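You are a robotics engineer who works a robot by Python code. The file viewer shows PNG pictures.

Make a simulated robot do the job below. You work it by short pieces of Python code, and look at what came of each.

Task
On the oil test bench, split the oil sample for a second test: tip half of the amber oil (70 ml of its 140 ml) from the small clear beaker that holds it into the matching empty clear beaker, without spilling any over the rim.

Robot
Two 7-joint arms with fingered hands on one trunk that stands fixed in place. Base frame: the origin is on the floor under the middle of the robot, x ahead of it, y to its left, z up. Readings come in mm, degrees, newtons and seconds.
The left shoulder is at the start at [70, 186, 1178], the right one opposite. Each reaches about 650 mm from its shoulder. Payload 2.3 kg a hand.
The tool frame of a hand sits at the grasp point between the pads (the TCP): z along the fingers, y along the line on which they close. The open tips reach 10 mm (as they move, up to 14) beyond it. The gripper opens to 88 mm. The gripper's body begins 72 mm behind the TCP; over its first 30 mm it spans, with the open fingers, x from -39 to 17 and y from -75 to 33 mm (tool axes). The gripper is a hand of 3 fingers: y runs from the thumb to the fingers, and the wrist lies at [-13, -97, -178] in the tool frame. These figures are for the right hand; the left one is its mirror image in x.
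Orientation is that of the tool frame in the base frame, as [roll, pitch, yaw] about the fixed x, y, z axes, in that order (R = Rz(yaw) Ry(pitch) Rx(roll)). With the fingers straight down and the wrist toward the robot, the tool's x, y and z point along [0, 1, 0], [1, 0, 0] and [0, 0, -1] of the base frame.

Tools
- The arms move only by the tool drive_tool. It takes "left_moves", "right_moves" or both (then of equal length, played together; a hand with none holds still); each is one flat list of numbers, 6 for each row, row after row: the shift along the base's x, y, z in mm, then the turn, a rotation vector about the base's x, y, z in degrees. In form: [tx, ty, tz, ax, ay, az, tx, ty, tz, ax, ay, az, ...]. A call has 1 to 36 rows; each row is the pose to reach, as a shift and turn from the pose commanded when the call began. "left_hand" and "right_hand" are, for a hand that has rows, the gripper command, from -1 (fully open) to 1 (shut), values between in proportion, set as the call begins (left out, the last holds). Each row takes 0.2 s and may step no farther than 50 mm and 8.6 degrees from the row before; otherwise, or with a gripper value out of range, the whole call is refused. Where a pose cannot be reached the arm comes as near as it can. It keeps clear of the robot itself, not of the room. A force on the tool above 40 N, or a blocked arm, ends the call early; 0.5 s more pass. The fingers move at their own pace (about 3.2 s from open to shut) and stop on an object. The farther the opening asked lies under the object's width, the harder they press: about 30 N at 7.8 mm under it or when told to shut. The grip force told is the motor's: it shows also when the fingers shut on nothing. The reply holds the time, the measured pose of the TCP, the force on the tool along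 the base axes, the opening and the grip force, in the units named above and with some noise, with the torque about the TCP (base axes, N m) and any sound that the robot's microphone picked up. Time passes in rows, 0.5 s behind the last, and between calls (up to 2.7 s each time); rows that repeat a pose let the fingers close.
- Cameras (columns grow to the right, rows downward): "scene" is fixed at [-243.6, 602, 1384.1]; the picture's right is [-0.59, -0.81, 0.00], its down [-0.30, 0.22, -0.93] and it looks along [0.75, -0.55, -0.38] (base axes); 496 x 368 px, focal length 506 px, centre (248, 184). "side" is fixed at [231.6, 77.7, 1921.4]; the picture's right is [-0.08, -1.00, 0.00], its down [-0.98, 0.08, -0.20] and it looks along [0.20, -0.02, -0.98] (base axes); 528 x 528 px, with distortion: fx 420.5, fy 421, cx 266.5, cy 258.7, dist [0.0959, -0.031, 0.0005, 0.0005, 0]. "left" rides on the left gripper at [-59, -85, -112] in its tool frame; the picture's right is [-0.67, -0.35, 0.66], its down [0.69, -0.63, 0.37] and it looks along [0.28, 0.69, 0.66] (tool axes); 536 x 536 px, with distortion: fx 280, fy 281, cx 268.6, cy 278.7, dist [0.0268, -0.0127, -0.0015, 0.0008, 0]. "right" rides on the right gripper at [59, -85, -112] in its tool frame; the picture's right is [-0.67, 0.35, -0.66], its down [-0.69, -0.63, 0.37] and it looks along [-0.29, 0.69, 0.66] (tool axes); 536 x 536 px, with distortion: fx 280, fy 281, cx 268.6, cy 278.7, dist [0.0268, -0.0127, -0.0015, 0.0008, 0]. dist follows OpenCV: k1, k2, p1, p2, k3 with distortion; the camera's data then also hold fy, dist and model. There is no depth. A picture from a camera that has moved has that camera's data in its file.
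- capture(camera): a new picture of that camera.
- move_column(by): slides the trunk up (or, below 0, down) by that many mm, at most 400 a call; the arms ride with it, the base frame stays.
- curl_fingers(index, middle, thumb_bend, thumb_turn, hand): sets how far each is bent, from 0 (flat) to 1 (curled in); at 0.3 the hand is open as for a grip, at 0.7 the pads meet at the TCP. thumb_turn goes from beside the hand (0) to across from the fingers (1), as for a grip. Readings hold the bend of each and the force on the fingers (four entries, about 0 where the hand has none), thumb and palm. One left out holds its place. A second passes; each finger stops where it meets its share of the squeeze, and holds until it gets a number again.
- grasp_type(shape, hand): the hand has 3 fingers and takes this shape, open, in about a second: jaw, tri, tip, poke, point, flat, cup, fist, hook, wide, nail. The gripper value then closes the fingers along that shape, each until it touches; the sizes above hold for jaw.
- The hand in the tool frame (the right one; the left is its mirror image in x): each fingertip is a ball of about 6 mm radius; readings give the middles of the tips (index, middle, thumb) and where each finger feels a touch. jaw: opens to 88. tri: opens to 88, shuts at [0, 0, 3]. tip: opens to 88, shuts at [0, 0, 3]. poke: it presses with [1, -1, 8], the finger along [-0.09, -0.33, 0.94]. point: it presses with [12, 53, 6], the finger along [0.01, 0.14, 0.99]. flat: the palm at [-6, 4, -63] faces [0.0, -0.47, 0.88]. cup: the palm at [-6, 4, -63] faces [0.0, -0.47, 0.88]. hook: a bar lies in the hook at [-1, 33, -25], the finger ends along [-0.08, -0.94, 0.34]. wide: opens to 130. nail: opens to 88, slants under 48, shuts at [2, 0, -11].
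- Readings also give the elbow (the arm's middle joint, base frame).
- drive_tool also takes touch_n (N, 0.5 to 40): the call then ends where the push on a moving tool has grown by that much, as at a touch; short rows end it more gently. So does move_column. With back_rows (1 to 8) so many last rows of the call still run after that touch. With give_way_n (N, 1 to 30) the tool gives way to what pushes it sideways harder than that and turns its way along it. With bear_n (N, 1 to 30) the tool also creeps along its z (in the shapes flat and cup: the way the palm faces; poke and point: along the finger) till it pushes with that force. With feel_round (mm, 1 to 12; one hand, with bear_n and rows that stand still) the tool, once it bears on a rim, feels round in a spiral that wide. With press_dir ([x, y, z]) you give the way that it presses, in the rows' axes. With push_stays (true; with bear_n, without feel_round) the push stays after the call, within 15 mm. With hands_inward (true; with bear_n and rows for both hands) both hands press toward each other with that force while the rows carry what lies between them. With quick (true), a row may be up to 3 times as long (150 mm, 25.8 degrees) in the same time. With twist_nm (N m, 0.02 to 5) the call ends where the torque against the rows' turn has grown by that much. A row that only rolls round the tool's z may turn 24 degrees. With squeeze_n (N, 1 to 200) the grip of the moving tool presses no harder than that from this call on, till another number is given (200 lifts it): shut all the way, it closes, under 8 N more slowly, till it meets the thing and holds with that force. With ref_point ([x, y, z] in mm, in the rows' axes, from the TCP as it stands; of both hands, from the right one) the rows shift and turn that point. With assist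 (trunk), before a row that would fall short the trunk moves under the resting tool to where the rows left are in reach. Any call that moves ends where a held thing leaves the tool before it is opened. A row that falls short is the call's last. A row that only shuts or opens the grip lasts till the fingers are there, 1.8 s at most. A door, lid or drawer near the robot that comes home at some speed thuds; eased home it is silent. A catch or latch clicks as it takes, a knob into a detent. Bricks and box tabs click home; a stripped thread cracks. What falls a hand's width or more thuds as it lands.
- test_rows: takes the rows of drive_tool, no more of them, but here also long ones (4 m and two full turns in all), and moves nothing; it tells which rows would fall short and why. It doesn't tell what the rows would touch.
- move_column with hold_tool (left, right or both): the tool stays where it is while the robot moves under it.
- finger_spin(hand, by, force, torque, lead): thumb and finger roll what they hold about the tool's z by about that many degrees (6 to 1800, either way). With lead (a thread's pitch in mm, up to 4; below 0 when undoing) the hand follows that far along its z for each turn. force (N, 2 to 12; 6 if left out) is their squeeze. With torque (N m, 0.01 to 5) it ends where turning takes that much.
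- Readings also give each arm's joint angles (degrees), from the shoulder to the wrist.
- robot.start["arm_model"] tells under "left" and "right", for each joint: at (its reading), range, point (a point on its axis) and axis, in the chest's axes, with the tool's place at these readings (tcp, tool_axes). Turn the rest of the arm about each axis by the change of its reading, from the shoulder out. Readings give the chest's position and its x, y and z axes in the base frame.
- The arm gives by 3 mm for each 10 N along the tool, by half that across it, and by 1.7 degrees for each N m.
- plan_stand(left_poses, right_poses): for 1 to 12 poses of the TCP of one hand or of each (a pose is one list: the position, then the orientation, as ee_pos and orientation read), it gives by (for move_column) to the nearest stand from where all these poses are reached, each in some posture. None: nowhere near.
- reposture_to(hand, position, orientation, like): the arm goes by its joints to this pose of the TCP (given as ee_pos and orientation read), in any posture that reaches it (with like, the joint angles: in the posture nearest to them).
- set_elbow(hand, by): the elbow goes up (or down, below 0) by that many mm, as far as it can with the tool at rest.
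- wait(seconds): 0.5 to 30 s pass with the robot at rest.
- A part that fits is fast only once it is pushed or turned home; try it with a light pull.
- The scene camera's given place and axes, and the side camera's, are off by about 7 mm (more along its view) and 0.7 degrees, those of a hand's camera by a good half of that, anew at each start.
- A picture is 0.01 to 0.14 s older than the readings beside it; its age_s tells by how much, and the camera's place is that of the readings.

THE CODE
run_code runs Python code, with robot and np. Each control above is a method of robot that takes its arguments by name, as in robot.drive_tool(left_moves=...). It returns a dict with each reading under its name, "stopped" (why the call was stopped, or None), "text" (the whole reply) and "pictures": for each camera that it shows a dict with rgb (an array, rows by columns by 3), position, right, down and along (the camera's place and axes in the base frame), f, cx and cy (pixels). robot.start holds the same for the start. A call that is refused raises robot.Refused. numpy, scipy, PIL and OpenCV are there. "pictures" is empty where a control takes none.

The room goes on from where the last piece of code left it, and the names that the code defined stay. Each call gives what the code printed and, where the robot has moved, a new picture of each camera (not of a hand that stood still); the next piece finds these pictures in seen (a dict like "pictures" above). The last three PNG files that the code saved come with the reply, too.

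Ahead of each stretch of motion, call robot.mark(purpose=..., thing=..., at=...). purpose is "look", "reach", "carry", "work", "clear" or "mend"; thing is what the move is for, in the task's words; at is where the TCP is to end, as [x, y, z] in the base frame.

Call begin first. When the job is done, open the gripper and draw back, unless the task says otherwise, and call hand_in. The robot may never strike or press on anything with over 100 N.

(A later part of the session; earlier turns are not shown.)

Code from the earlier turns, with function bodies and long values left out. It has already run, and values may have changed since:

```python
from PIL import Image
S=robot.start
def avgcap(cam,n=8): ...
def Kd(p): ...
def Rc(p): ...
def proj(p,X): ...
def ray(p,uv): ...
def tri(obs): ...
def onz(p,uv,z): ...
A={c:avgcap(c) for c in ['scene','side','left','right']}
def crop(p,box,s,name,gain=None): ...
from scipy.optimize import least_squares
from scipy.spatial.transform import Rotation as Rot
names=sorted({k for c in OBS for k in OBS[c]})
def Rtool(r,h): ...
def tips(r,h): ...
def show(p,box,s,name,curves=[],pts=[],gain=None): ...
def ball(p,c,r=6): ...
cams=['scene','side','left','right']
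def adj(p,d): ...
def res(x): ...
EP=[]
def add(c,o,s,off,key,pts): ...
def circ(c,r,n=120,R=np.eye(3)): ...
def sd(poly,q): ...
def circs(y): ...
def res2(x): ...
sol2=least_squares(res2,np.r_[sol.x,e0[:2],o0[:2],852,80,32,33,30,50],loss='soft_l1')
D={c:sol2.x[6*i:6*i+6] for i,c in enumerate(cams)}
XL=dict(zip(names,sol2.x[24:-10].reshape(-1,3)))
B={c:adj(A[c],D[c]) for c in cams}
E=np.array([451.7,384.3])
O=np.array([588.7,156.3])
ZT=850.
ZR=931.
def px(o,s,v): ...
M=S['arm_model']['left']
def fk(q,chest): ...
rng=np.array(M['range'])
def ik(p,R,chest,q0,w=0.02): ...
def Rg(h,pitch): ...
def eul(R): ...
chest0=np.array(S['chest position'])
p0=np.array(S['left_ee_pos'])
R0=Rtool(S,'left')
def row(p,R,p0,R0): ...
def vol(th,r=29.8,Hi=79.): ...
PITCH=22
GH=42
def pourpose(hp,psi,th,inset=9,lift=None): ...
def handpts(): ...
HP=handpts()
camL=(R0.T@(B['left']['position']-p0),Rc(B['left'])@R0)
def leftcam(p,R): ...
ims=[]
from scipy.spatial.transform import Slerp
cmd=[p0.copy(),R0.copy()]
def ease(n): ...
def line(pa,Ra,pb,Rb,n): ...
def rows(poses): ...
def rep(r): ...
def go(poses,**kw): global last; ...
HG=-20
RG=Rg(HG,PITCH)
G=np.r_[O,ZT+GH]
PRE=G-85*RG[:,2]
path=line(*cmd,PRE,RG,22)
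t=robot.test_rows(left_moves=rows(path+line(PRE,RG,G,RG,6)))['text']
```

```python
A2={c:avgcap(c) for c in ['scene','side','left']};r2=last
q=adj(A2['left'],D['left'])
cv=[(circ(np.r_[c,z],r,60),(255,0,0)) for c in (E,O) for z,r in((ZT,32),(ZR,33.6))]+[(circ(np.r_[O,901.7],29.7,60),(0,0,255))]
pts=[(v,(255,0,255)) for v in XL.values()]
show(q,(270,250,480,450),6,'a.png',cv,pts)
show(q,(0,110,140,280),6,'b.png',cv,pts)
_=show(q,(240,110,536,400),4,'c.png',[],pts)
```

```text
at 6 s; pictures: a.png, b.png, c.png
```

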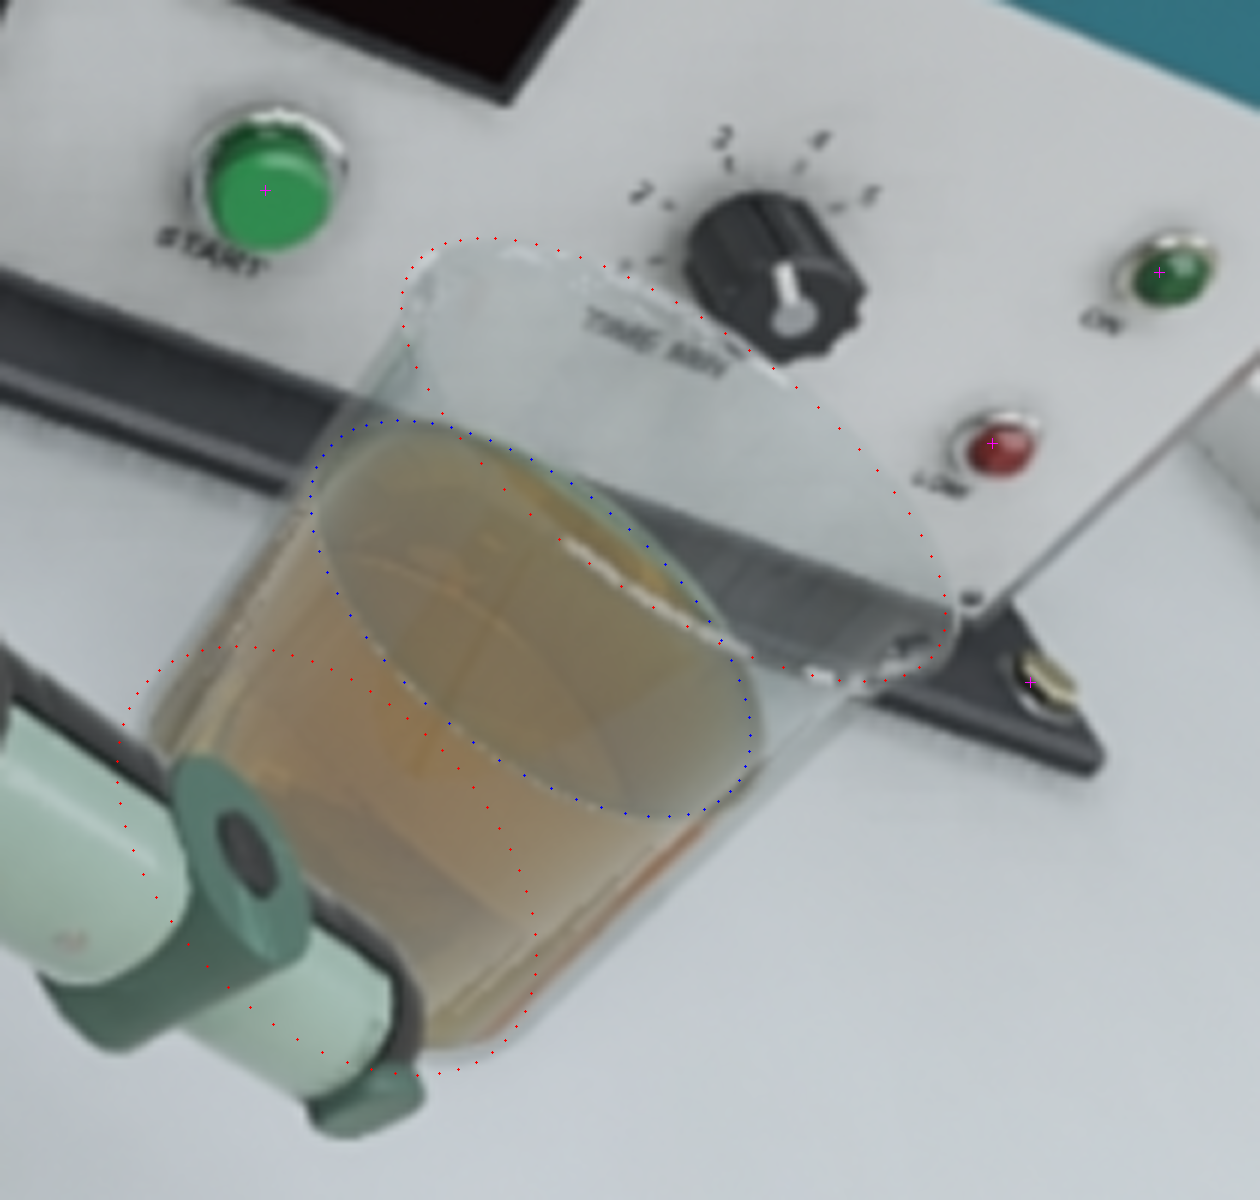

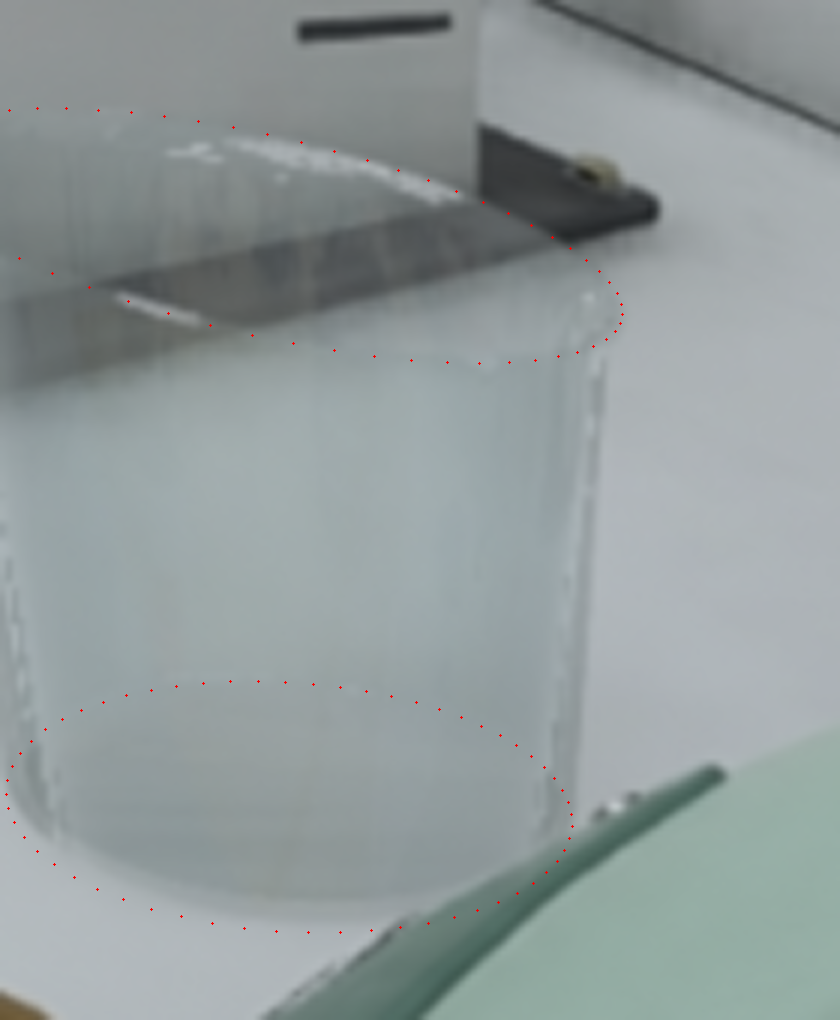

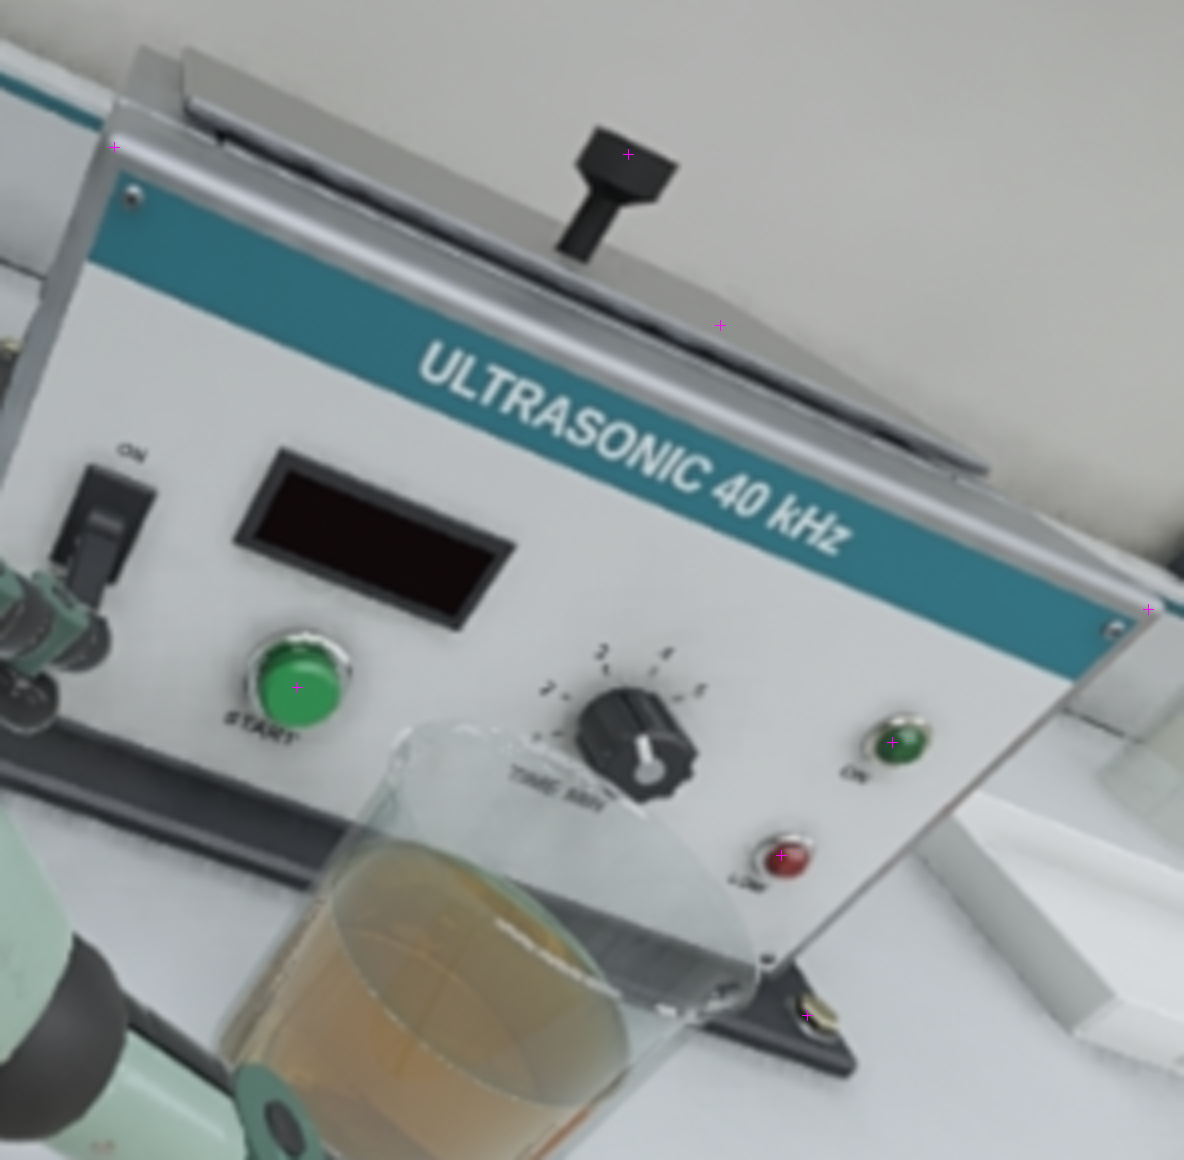

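```python
crop(A2['left'],(285,280,440,435),8,'a.png',(70,200))
_=crop(A2['left'],(0,120,120,275),8,'b.png',(110,200))
```

```text
at 6 s; pictures: a.png, b.png
```

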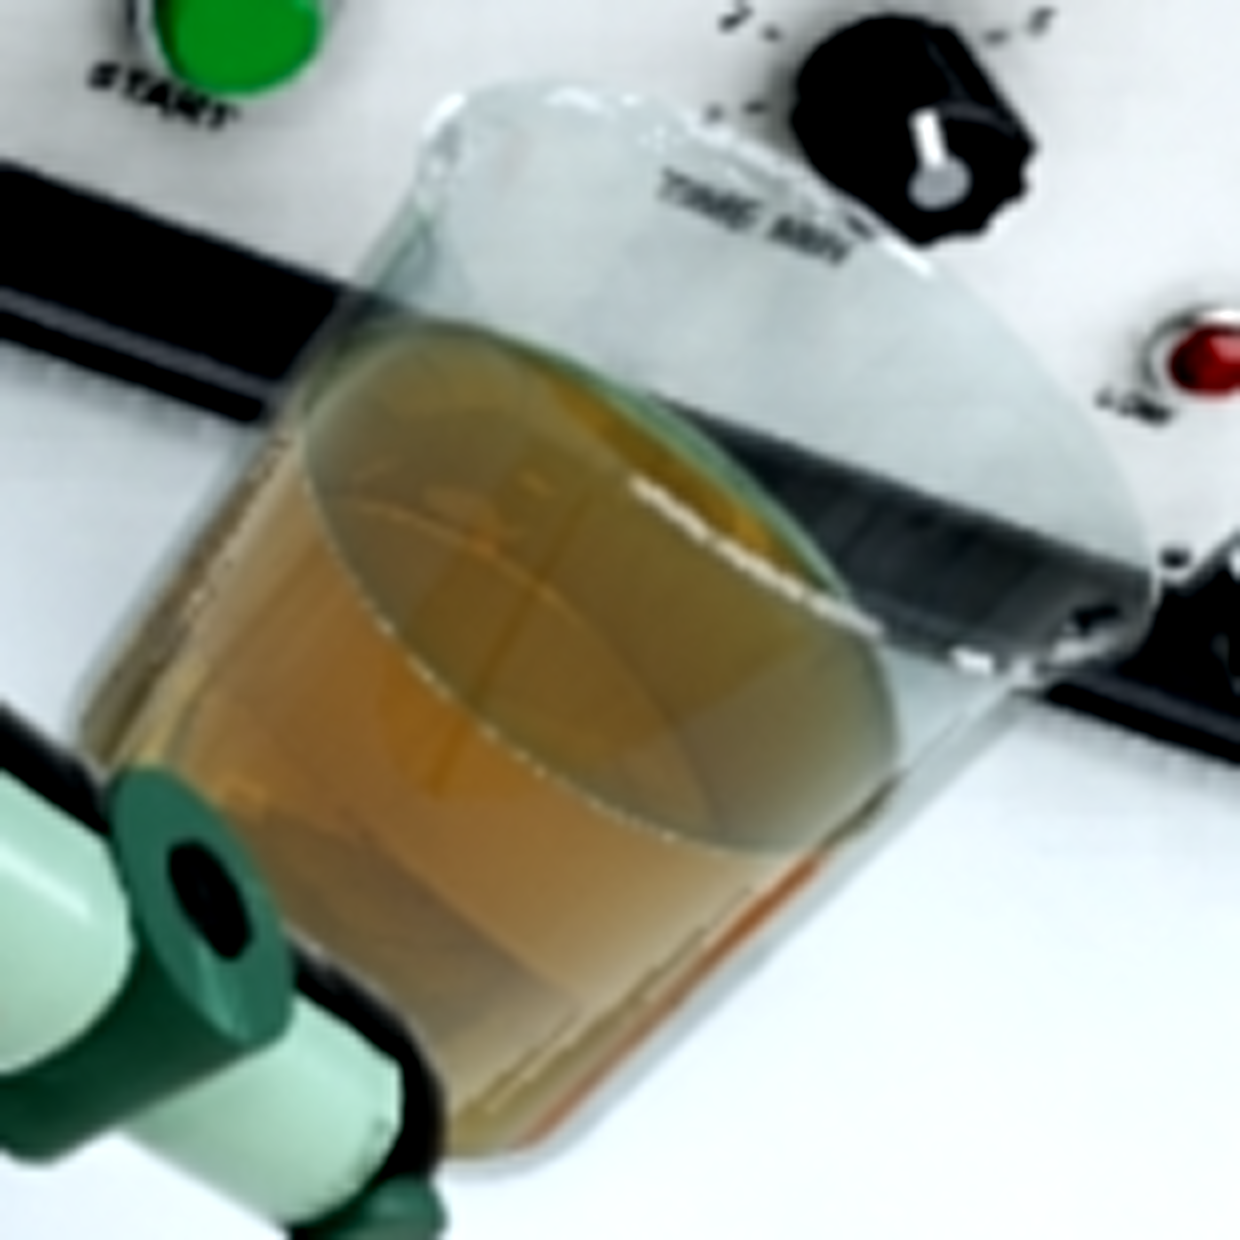

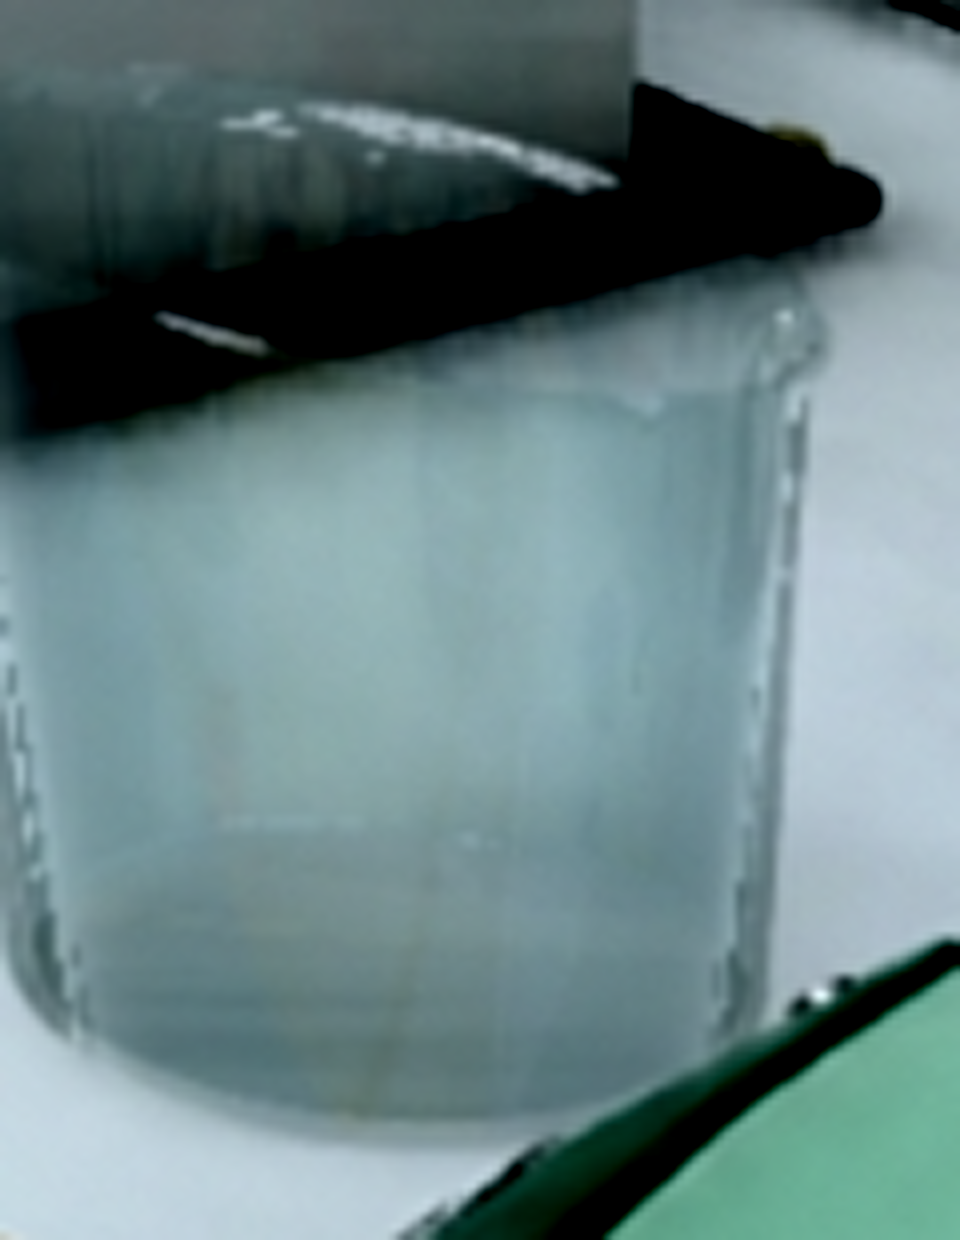

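```python
add('left2',(285,280),8,0,'Or',[(520,78),(440,125),(420,170),(650,100),(800,185),(930,275),(1050,395),(1130,510),(1158,595),(1120,655),(1040,680)])
add('left2',(285,280),8,0,'Ol',[(420,318),(340,355),(303,440),(325,530),(385,625),(440,688),(540,772),(670,838),(770,853),(870,810),(898,740),(870,635),(790,530),(690,435),(560,350)])
add('left2',(285,280),8,0,'Ob',[(490,1178),(550,1160),(75,730)])
add('left2',(285,280),8,0,'Of',[(470,1155),(520,1145),(85,735)])
add('left2',(0,120),8,0,'Er',[(150,68),(420,112),(610,175),(780,265),(828,340),(800,380)])
add('left2',(0,120),8,0,'Eb',[(10,975),(90,1055),(230,1120),(400,1147),(480,1145)])
OB2={'gl':px((270,250),6,(1170,275)),'rl':px((270,250),6,(1000,450)),'B':px((270,250),6,(1045,682)),'gb':px((270,250),6,(270,198)),'kn':px((240,110),4,(637,146))}
def circs(y):
    ex,ey,ox,oy,z0,H,rb,rr,rl,hl,hf=y
    return dict(Er=circ([ex,ey,z0+H],rr),Eb=circ([ex,ey,z0],rb),Or=circ([ox,oy,z0+H],rr),Ob=circ([ox,oy,z0],rb),Ol=circ([ox,oy,z0+hl],rl),Of=circ([ox,oy,z0+hf],rl))
def res3(x):
    r=list(res(x[:-11])); C=circs(x[-11:]); cache={}
    Q={c:adj(A[c],x[6*i:6*i+6]) for i,c in enumerate(cams)};Q['left2']=adj(A2['left'],x[12:18])
    for c,k,uv in EP:
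        if (c,k) not in cache: cache[c,k]=proj(Q[c],C[k])
        r.append(sd(cache[c,k],uv)/(0.5 if c!='left2' else .8))
    X=dict(zip(names,x[24:-11].reshape(-1,3)))
    r+=[(X['A'][2]-X['B'][2])/1.,(X['m1'][2]-X['m2'][2])/1.]+[(X['t1'][2]-X[k][2])/2 for k in('t2','t3','t4')]
    for k,uv in OB2.items(): r+=list((proj(Q['left2'],X[k])[0]-uv)/1.)
    return np.array(r)
sol3=least_squares(res3,np.r_[sol2.x,0],loss='soft_l1')
y=sol3.x[-11:];print(y.round(1));cov=np.linalg.inv(sol3.jac.T@sol3.jac);print(np.sqrt(np.diag(cov))[-11:].round(1))
print('volume',np.pi*y[8]**2*(y[9]-y[10])/1000)
D={c:sol3.x[6*i:6*i+6] for i,c in enumerate(cams)};B={c:adj(A[c],D[c]) for c in cams}
for c in cams: print(c,D[c].round(2))
q=adj(A2['left'],D['left'])
for cen,o,ps in [(y[2:4],(285,280),[(1020,705),(800,925),(620,1105),(410,215),(270,420),(130,630)]),(y[:2],(0,120),[(808,430),(790,750),(772,980)])]:
    for v in ps:
        oo,vv=ray(q,px(o,8,v));s=((cen-oo[:2])@vv[:2])/(vv[:2]@vv[:2]);X=oo+s*vv;print(round(np.linalg.norm(X[:2]-cen),1),round(X[2]))
cv=[(v[::2],(255,0,0)) for v in circs(y).values()]
_=show(q,(285,280,440,435),8,'a.png',cv,[],(70,200))
```

```text
[4.523e+02 3.838e+02 5.889e+02 1.559e+02 8.544e+02 7.650e+01 3.170e+01
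 3.360e+01 2.970e+01 4.780e+01 5.000e-01]
[0.9 0.7 1.2 0.6 1.4 0.7 0.3 0.1 0.2 0.7 1.3]
volume 131.20667981573922
scene [ 0.12  3.82  1.88 -0.04  0.03 -0.7 ]
side [ 0.93  2.73  9.87  0.05 -0.24  0.33]
left [-1.79 -0.53 -5.45  0.04  0.03 -0.23]
right [ 0.07 -3.32 -0.8  -0.09  0.11  0.28]
31.1 921
31.6 890
32.0 861
31.0 921
30.9 894
30.5 862
32.3 922
32.7 886
32.6 857
at 6 s; pictures: a.png
```

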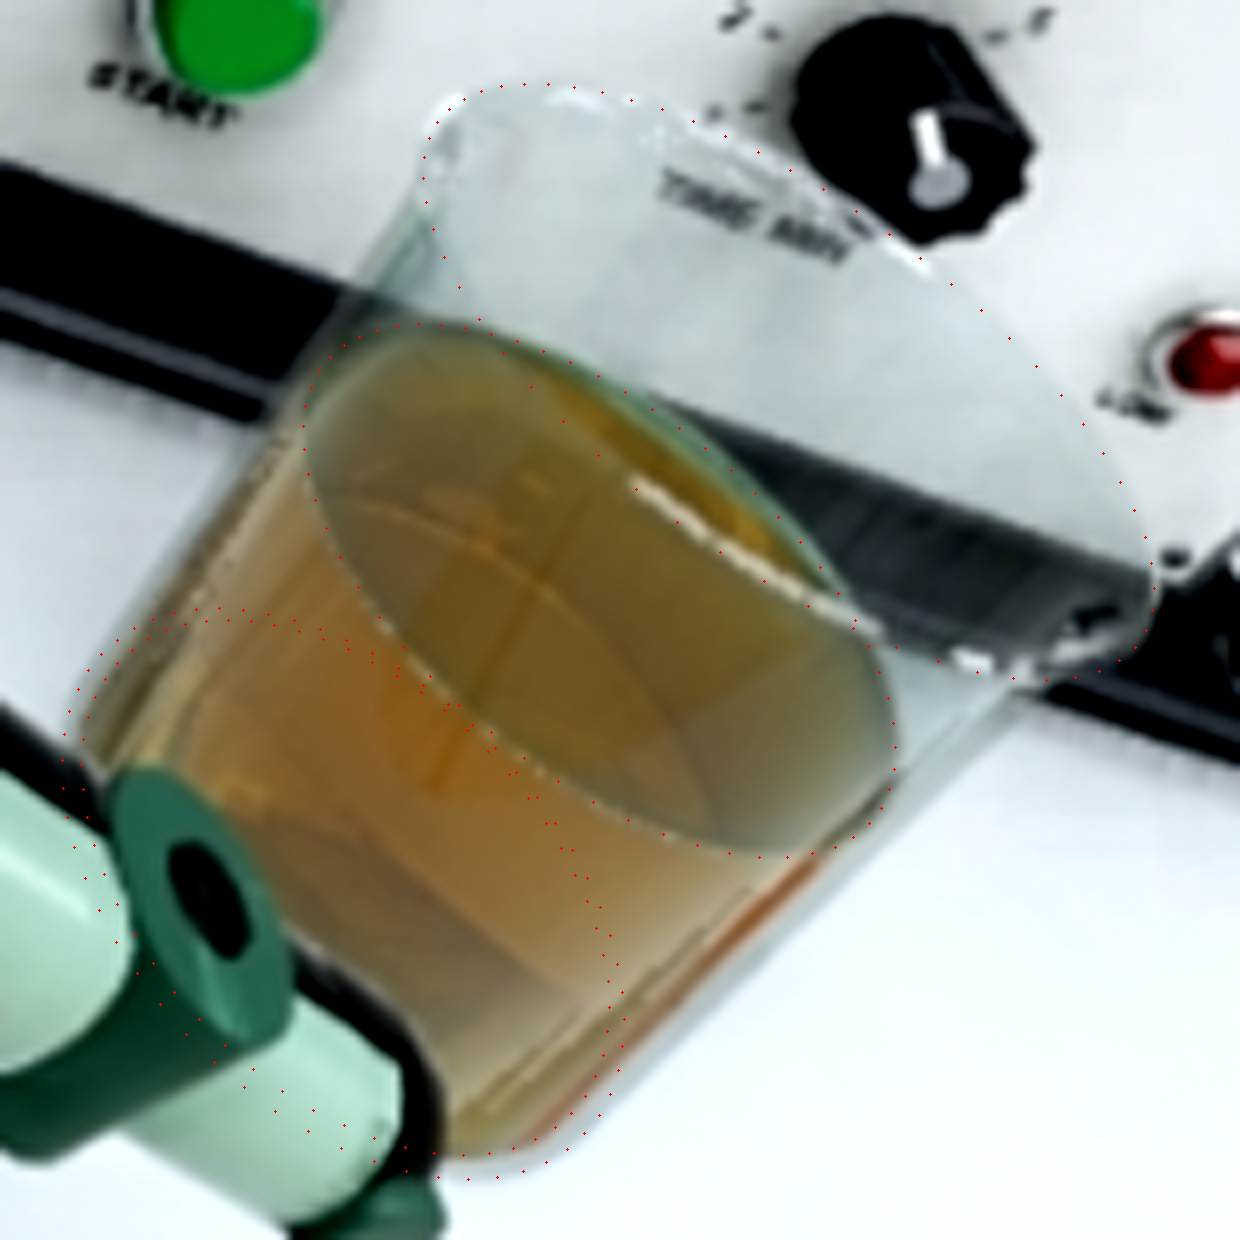

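```python
E=y[:2].copy();O=y[2:4].copy();ZT=853.5;ZR=931.
G=np.r_[O,891.]+np.array([1.5,-1.0,0])
robot.mark(purpose='reach',thing='small clear beaker with the amber oil',at=G.tolist())
r=go(line(*cmd,G,RG,9))
print(G)
```

```text
stopped None t 7.8
  left_ee_pos [588.5, 155.6, 889.5]
  left_orientation [179.5, 67.8, 159.6]
  left_wrist_force [-0.2, -0.4, 0.3]
  left_ft_torque [-0.01, -0.01, 0.0]
  left_grip_width 87.7
  left_gripper_force 0.1
  left_shape jaw
  left_bend [0.3, 0.3, 0.3, 0.97]
  left_finger forces [0.1, 0.1, 0.0, 0.1, 0.0, 0.0]
  left_fingertips [[-5.1, 48.1, 1.6], [9.0, 50.9, 2.5], [-0.2, -50.0, 0.4]]
  left_joint angles [83.9, -9.3, 1.7, 61.3, 34.7, 54.8, 60.7]
  left_elbow [291.7, 147.9, 1131.4]
  left joints allow a turn about the tool's z of [60.0, -130.0]
  chest position [5.7, -1.0, 1178.9]
[590.42087475 154.92168003 891.        ]
at 8 s; pictures: scene, left, side
```

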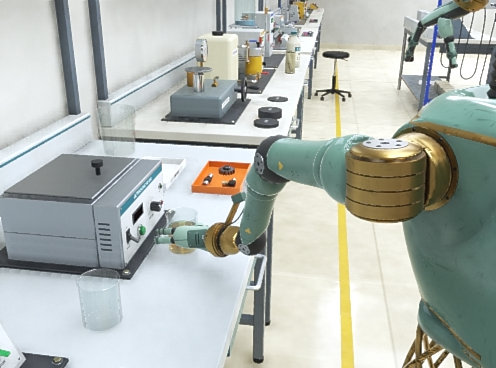

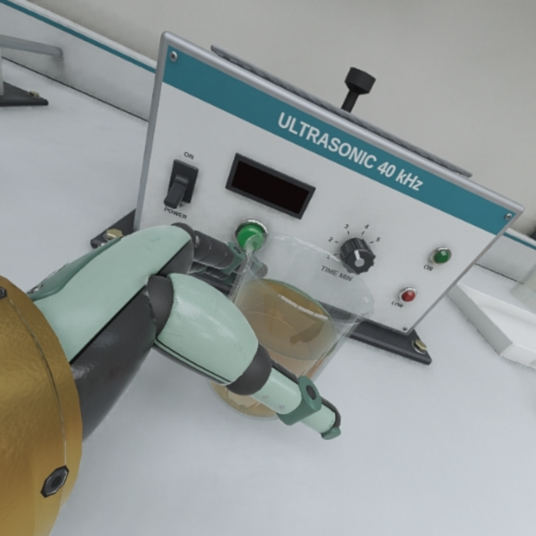

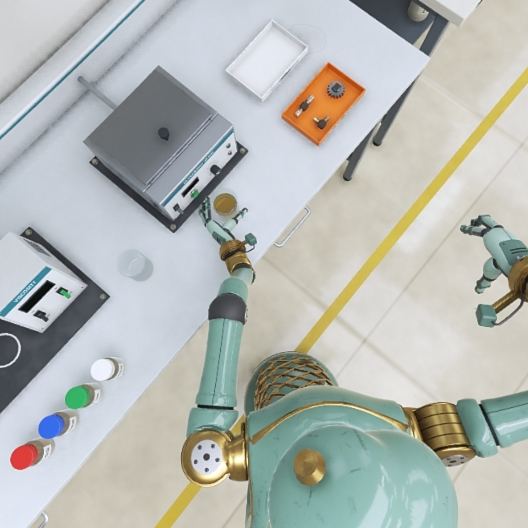

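```python
A3={c:avgcap(c) for c in ['side','left']};r3=last
q=adj(A3['left'],D['left'])
show(q,(180,215,400,445),5,'a.png',cv,[],(60,210))
_=show(adj(A3['side'],D['side']),(185,175,265,255),12,'b.png',cv,[(tips(last,'left'),(255,0,255))])
```

```text
at 8 s; pictures: a.png, b.png
```

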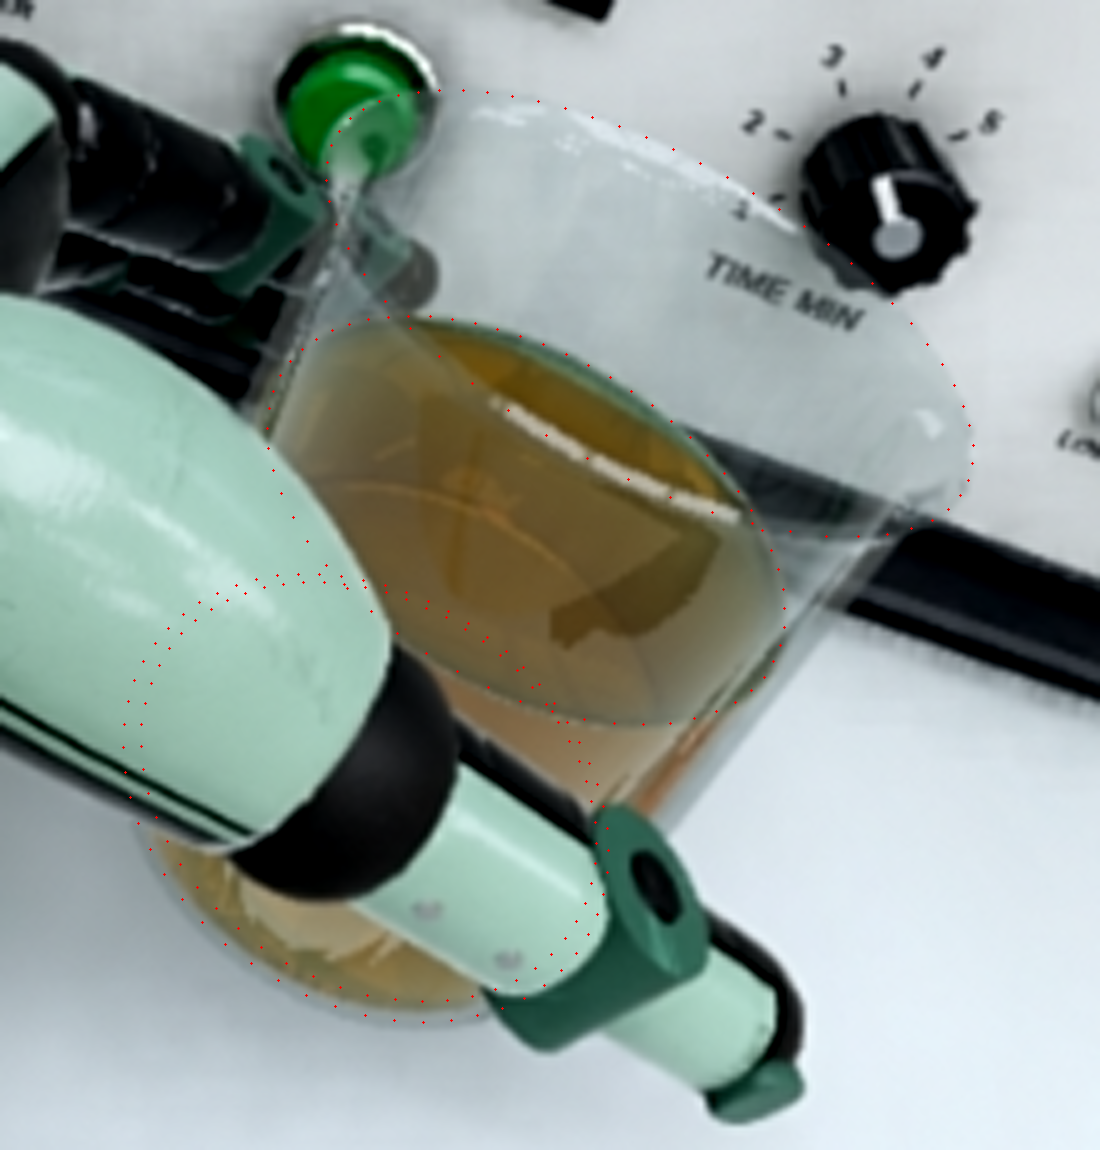

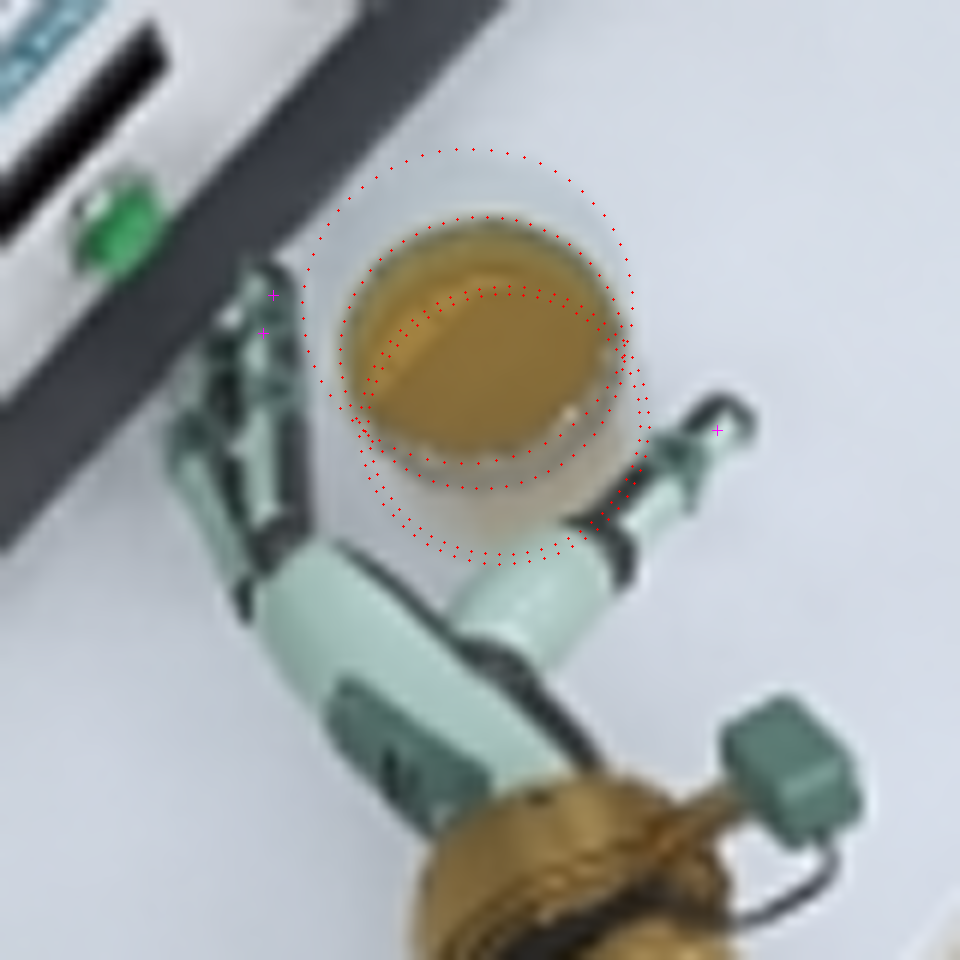

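```python
r=go([tuple(cmd)],left_hand=1,squeeze_n=15)
print(r['text'])
A4={c:avgcap(c) for c in ['side','left']};r4=last
q=adj(A4['left'],D['left'])
show(q,(180,215,400,445),5,'a.png',cv,[],(60,210))
_=show(adj(A4['side'],D['side']),(185,175,265,255),12,'b.png',cv,[(tips(last,'left'),(255,0,255))])
```

```text
stopped None t 9.6
  left_ee_pos [588.5, 155.7, 889.4]
  left_orientation [179.5, 67.8, 159.6]
  left_wrist_force [-0.8, -0.4, -0.1]
  left_mean force [-0.16, 0.1, 0.13]
  left_ft_torque [-0.02, -0.03, -0.02]
  left_grip_width 58.7
  left_gripper_force 15.2
  left_shape jaw
  left_bend [0.43, 0.43, 0.45, 0.99]
  left_finger forces [9.4, 5.2, 0.0, 0.0, 14.6, 0.0]
  left_fingertips [[-5.9, 35.7, 4.8], [8.8, 36.0, 3.6], [-0.2, -35.7, 3.0]]
  left_touch [[-5.0, 32.5, 3.1], [9.1, 31.8, 2.8], [-0.6, -32.2, 3.3]]
  left_joint angles [83.9, -9.3, 1.7, 61.4, 34.6, 54.8, 60.8]
  left_elbow [291.7, 147.9, 1131.4]
  left joints allow a turn about the tool's z of [60.0, -130.0]
  chest position [5.8, -1.0, 1178.9]
t: 9.6
left_ee_pos: [588.5, 155.7, 889.4]
left_orientation: [179.5, 67.8, 159.6]
left_wrist_force: [-0.8, -0.4, -0.1]
left_mean force: [-0.16, 0.1, 0.13]
left_ft_torque: [-0.02, -0.03, -0.02]
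left_grip_width: 58.7
left_gripper_force: 15.2
left_shape: jaw
left_bend: [0.43, 0.43, 0.45, 0.99]
left_finger forces: [9.4, 5.2, 0.0, 0.0, 14.6, 0.0]
left_fingertips: [[-5.9, 35.7, 4.8], [8.8, 36.0, 3.6], [-0.2, -35.7, 3.0]]
left_touch: [[-5.0, 32.5, 3.1], [9.1, 31.8, 2.8], [-0.6, -32.2, 3.3]]
left_joint angles: [83.9, -9.3, 1.7, 61.4, 34.6, 54.8, 60.8]
left_elbow: [291.7, 147.9, 1131.4]
right_ee_pos: [344.1, -262.5, 1235.3]
right_orientation: [-179.8, -0.1, 90.0]
right_wrist_force: [-0.3, 0.2, -0.8]
right_mean force: [0.1, -0.17, 0.1]
right_ft_torque: [0.02, -0.02, 0.03]
right_grip_width: 87.3
right_gripper_force: 0.0
right_shape: jaw
right_bend: [0.3, 0.3, 0.3, 0.97]
right_finger forces: [0.0, 0.0, 0.0, 0.0, 0.0, 0.1]
right_fingertips: [[5.1, 48.9, 2.1], [-9.5, 50.3, 2.6], [0.0, -49.7, 0.4]]
right_joint angles: [148.6, 66.5, 84.3, 105.0, 102.0, 101.3, -140.7]
right_elbow: [129.6, -389.9, 1272.4]
left joints allow a turn about the tool's z of: [60.0, -130.0]
trunk travel left (down, up): [-736.0, 104.0]
chest position: [5.8, -1.0, 1178.9]
chest axes: [[1.0, 0.0, -0.0048], [0.0, 1.0, 0.0018], [0.0048, -0.0018, 1.0]]
at 10 s; pictures: scene, left, side, a.png, b.png
```

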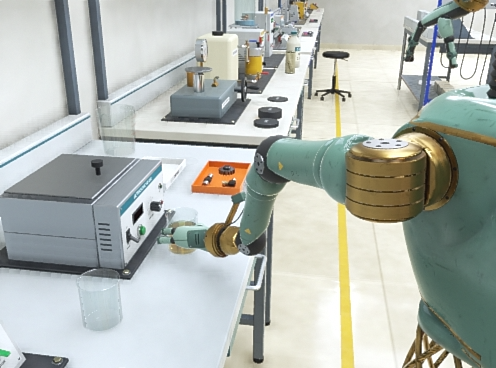

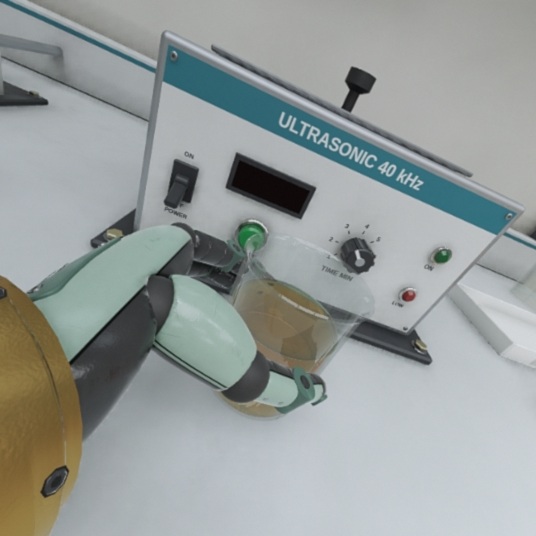

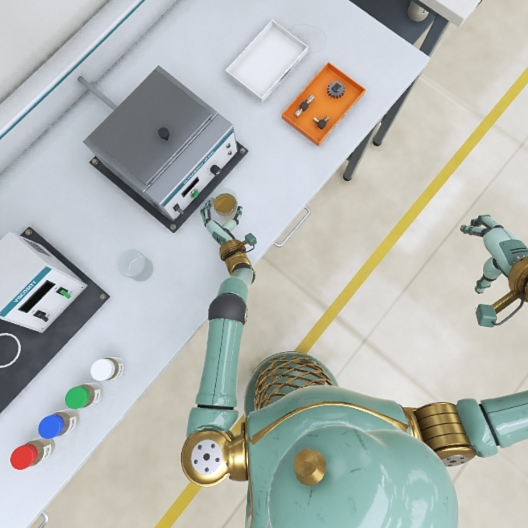

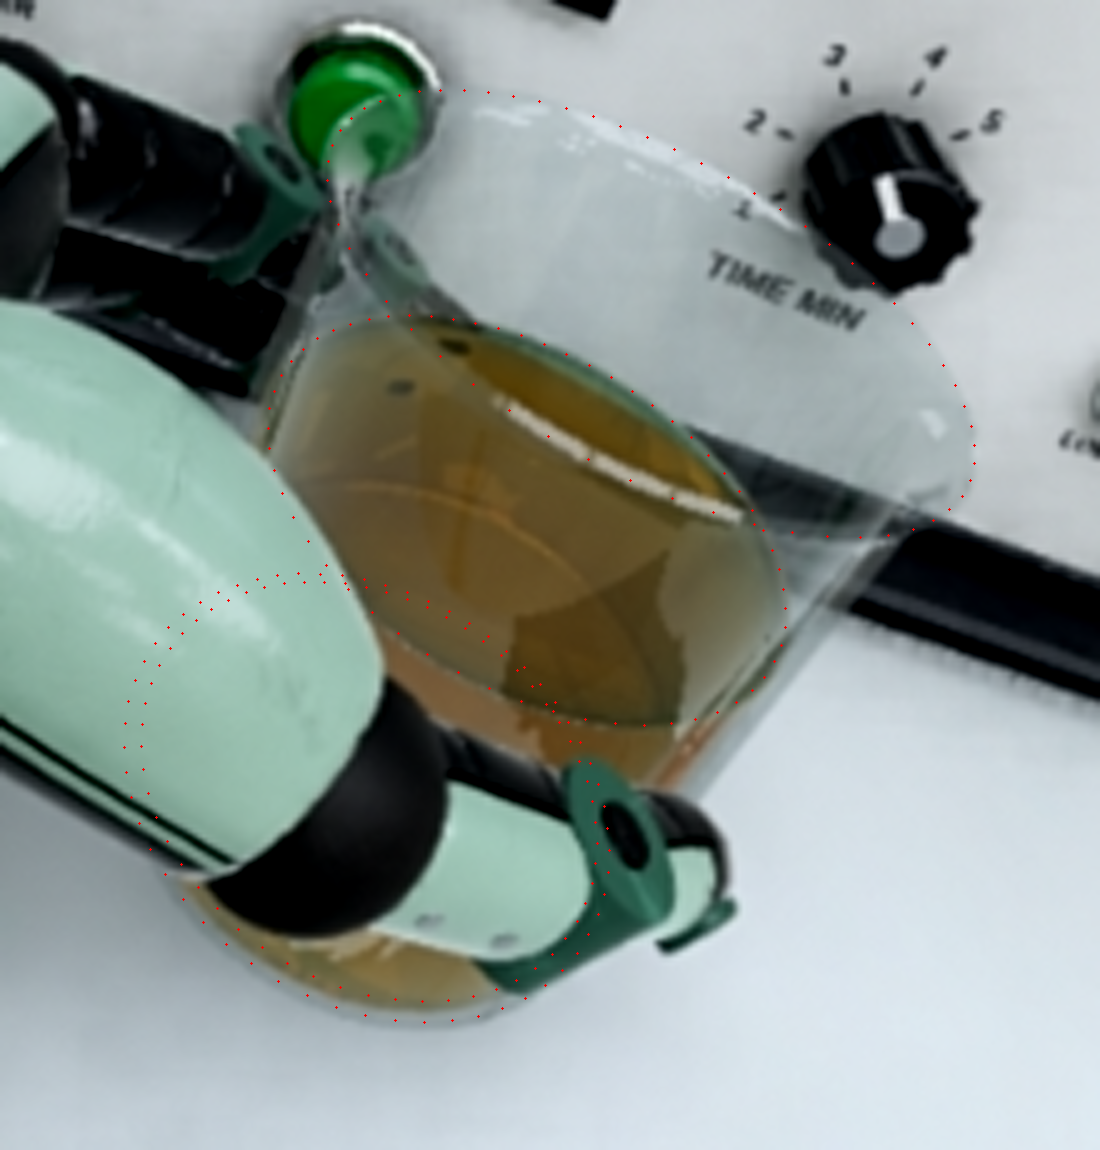

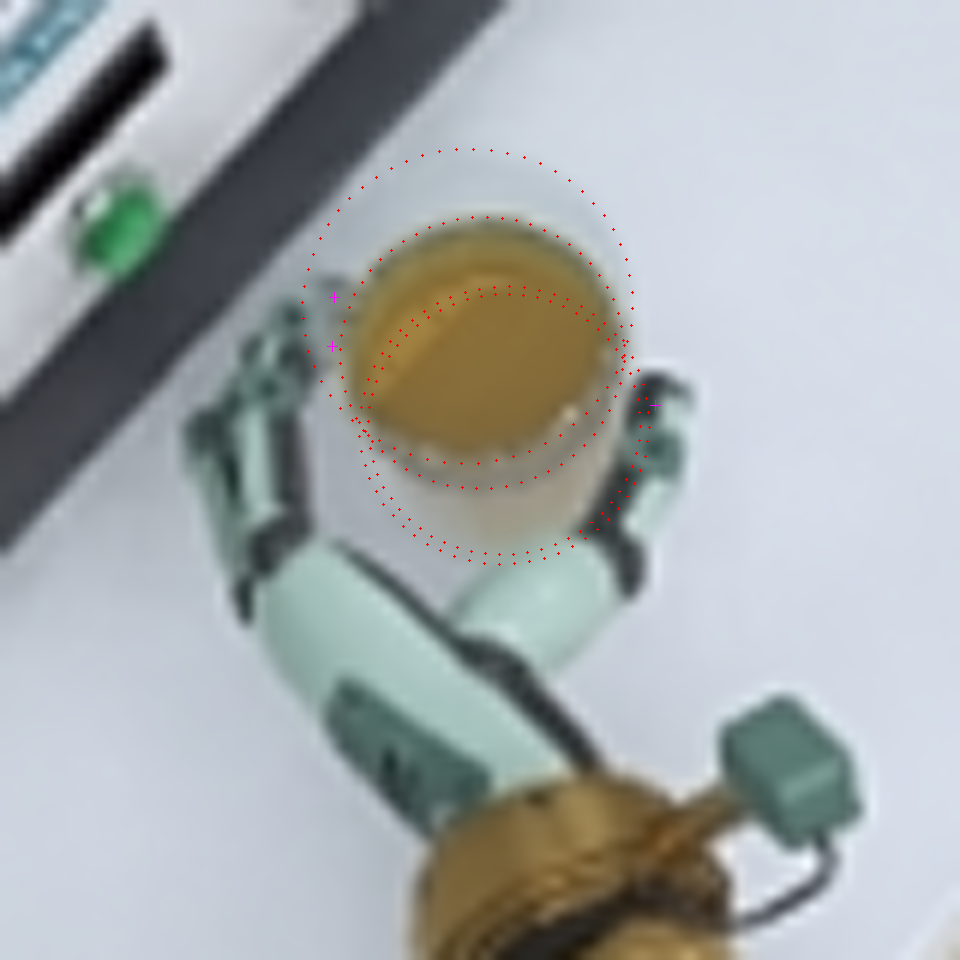

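```python
p4=np.array(r4['left_ee_pos']);R4=Rtool(r4,'left');Gcmd=[cmd[0].copy(),cmd[1].copy()]
rimT=R4.T@(np.r_[O,ZR]-p4)   # rim centre in tool frame
BT=R4.T                       # beaker axes in tool frame
HB=77.5
def Rz(a): return Rot.from_euler('z',a,degrees=True).as_matrix()
YAW=38;PH=24
dP=np.array([np.cos(np.radians(PH)),np.sin(np.radians(PH)),0]);aP=np.cross([0,0,1],dP)
from scipy.interpolate import PchipInterpolator as Pch
fin=Pch([0,20,38,45,65,80],[50,27,10,8,8,8]);flift=Pch([0,20,38,45,55,65,80],[84,62,39,32,24,18,14])
def pp(th):
    T=Rot.from_rotvec(aP*np.radians(th)).as_matrix();R=T@Rz(YAW)@R4
    lip=np.r_[E,ZR+flift(th)]-fin(th)*dP
    return lip-T@(32*dP)-R@rimT,R
def beakpts(p,R):
    return np.vstack([circ(p+R@(rimT-BT[:,2]*h),33.6 if h==0 else 32,72,R@BT) for h in np.linspace(0,HB,30)])
from scipy.spatial import cKDTree
Et=cKDTree(np.vstack([circ(np.r_[E,z],33.6) for z in np.linspace(854,931,30)]))
nB=np.array([.709,.705,0])
def clr(p,R):
    return round(Et.query(beakpts(p,R))[0].min(),1),round(min(Et.query(p+R@c)[0]-r for c,r in HP),1)
for th in (0,10,20,30,38,45,50,55,60,65,70): print(th,pp(th)[0].round(0),clr(*pp(th)))
def bez(Ps,s):
    Ps=[np.array(p,float) for p in Ps]
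    while len(Ps)>1: Ps=[a+(b-a)*s for a,b in zip(Ps[:-1],Ps[1:])]
    return Ps[0]
pe,Re=pp(0);sl=Slerp([0,1],Rot.from_matrix([cmd[1],Re]))
ctrl=[cmd[0],cmd[0]+[0,0,90],cmd[0]+[-70,10,95],pe+[35,-85,5],pe]
def sm(s): s=np.clip(s,0,1);return s*s*(3-2*s)
carry=[(bez(ctrl,s),sl(sm((s-.1)/.9)).as_matrix()) for s in ease(26)]
for p,R in carry[::2]: print(p.round(0),clr(p,R),round(max((p+R@c)@nB+r for c,r in HP)))
Pp=np.array([cmd[0]]+[p for p,R in carry]);print('acc',np.linalg.norm(np.diff(Pp,2,axis=0),axis=1).max()/.04)
print(robot.test_rows(left_moves=rows(carry+[pp(t) for t in range(8,73,8)]))['text'])
camL=(R0.T@(B['left']['position']-p0),Rc(B['left'])@R0)
p,R=pp(62);q=leftcam(p,R);q['rgb']=A4['left']['rgb']
cvE=[(circ(np.r_[E,z],30),(255,0,0)) for z in (855,878,931)]
show(q,(150,150,536,450),3,'a.png',cvE)
_=show(B['scene'],(20,150,280,368),4,'b.png',cvE+[(ball(B['scene'],p+R@c,r),(255,0,255)) for c,r in HP[::2]]+[(beakpts(p,R)[:72],(0,0,255)),(beakpts(p,R)[-72:],(0,0,255))])
```

```text
0 [377. 350. 973.] (np.float64(17.7), 55.3)
10 [382. 352. 969.] (np.float64(17.1), 50.0)
20 [387. 354. 965.] (np.float64(15.0), 44.0)
30 [393. 357. 960.] (np.float64(9.3), 35.4)
38 [397. 359. 957.] (np.float64(5.4), 30.5)
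45 [397. 359. 956.] (np.float64(4.6), 29.1)
50 [397. 359. 957.] (np.float64(4.8), 29.4)
55 [397. 359. 958.] (np.float64(5.0), 29.7)
60 [397. 359. 959.] (np.float64(5.1), 30.0)
65 [398. 359. 961.] (np.float64(5.7), 30.6)
70 [399. 360. 963.] (np.float64(6.5), 31.5)
[590. 155. 892.] (np.float64(200.0), 137.3) 572
[590. 155. 902.] (np.float64(200.1), 137.1) 572
[587. 156. 919.] (np.float64(199.4), 136.4) 570
[579. 158. 939.] (np.float64(193.4), 135.2) 566
[563. 164. 956.] (np.float64(180.3), 133.1) 559
[538. 177. 969.] (np.float64(158.1), 128.5) 549
[506. 198. 976.] (np.float64(127.7), 104.7) 539
[471. 227. 979.] (np.float64(92.9), 81.2) 531
[438. 260. 978.] (np.float64(60.1), 59.6) 527
[411. 292. 977.] (np.float64(35.9), 47.4) 529
[393. 319. 975.] (np.float64(23.2), 47.4) 534
[382. 339. 974.] (np.float64(18.7), 51.7) 539
[378. 349. 973.] (np.float64(17.7), 54.8) 543
acc 79.54375506491246
every row is in reach
left fingertips at the last pose, as now bent (base frame): [[389.0, 395.0, 956.0], [376.0, 390.0, 958.0], [412.0, 327.0, 964.0]]
at 10 s; pictures: scene, side, a.png, b.png
```

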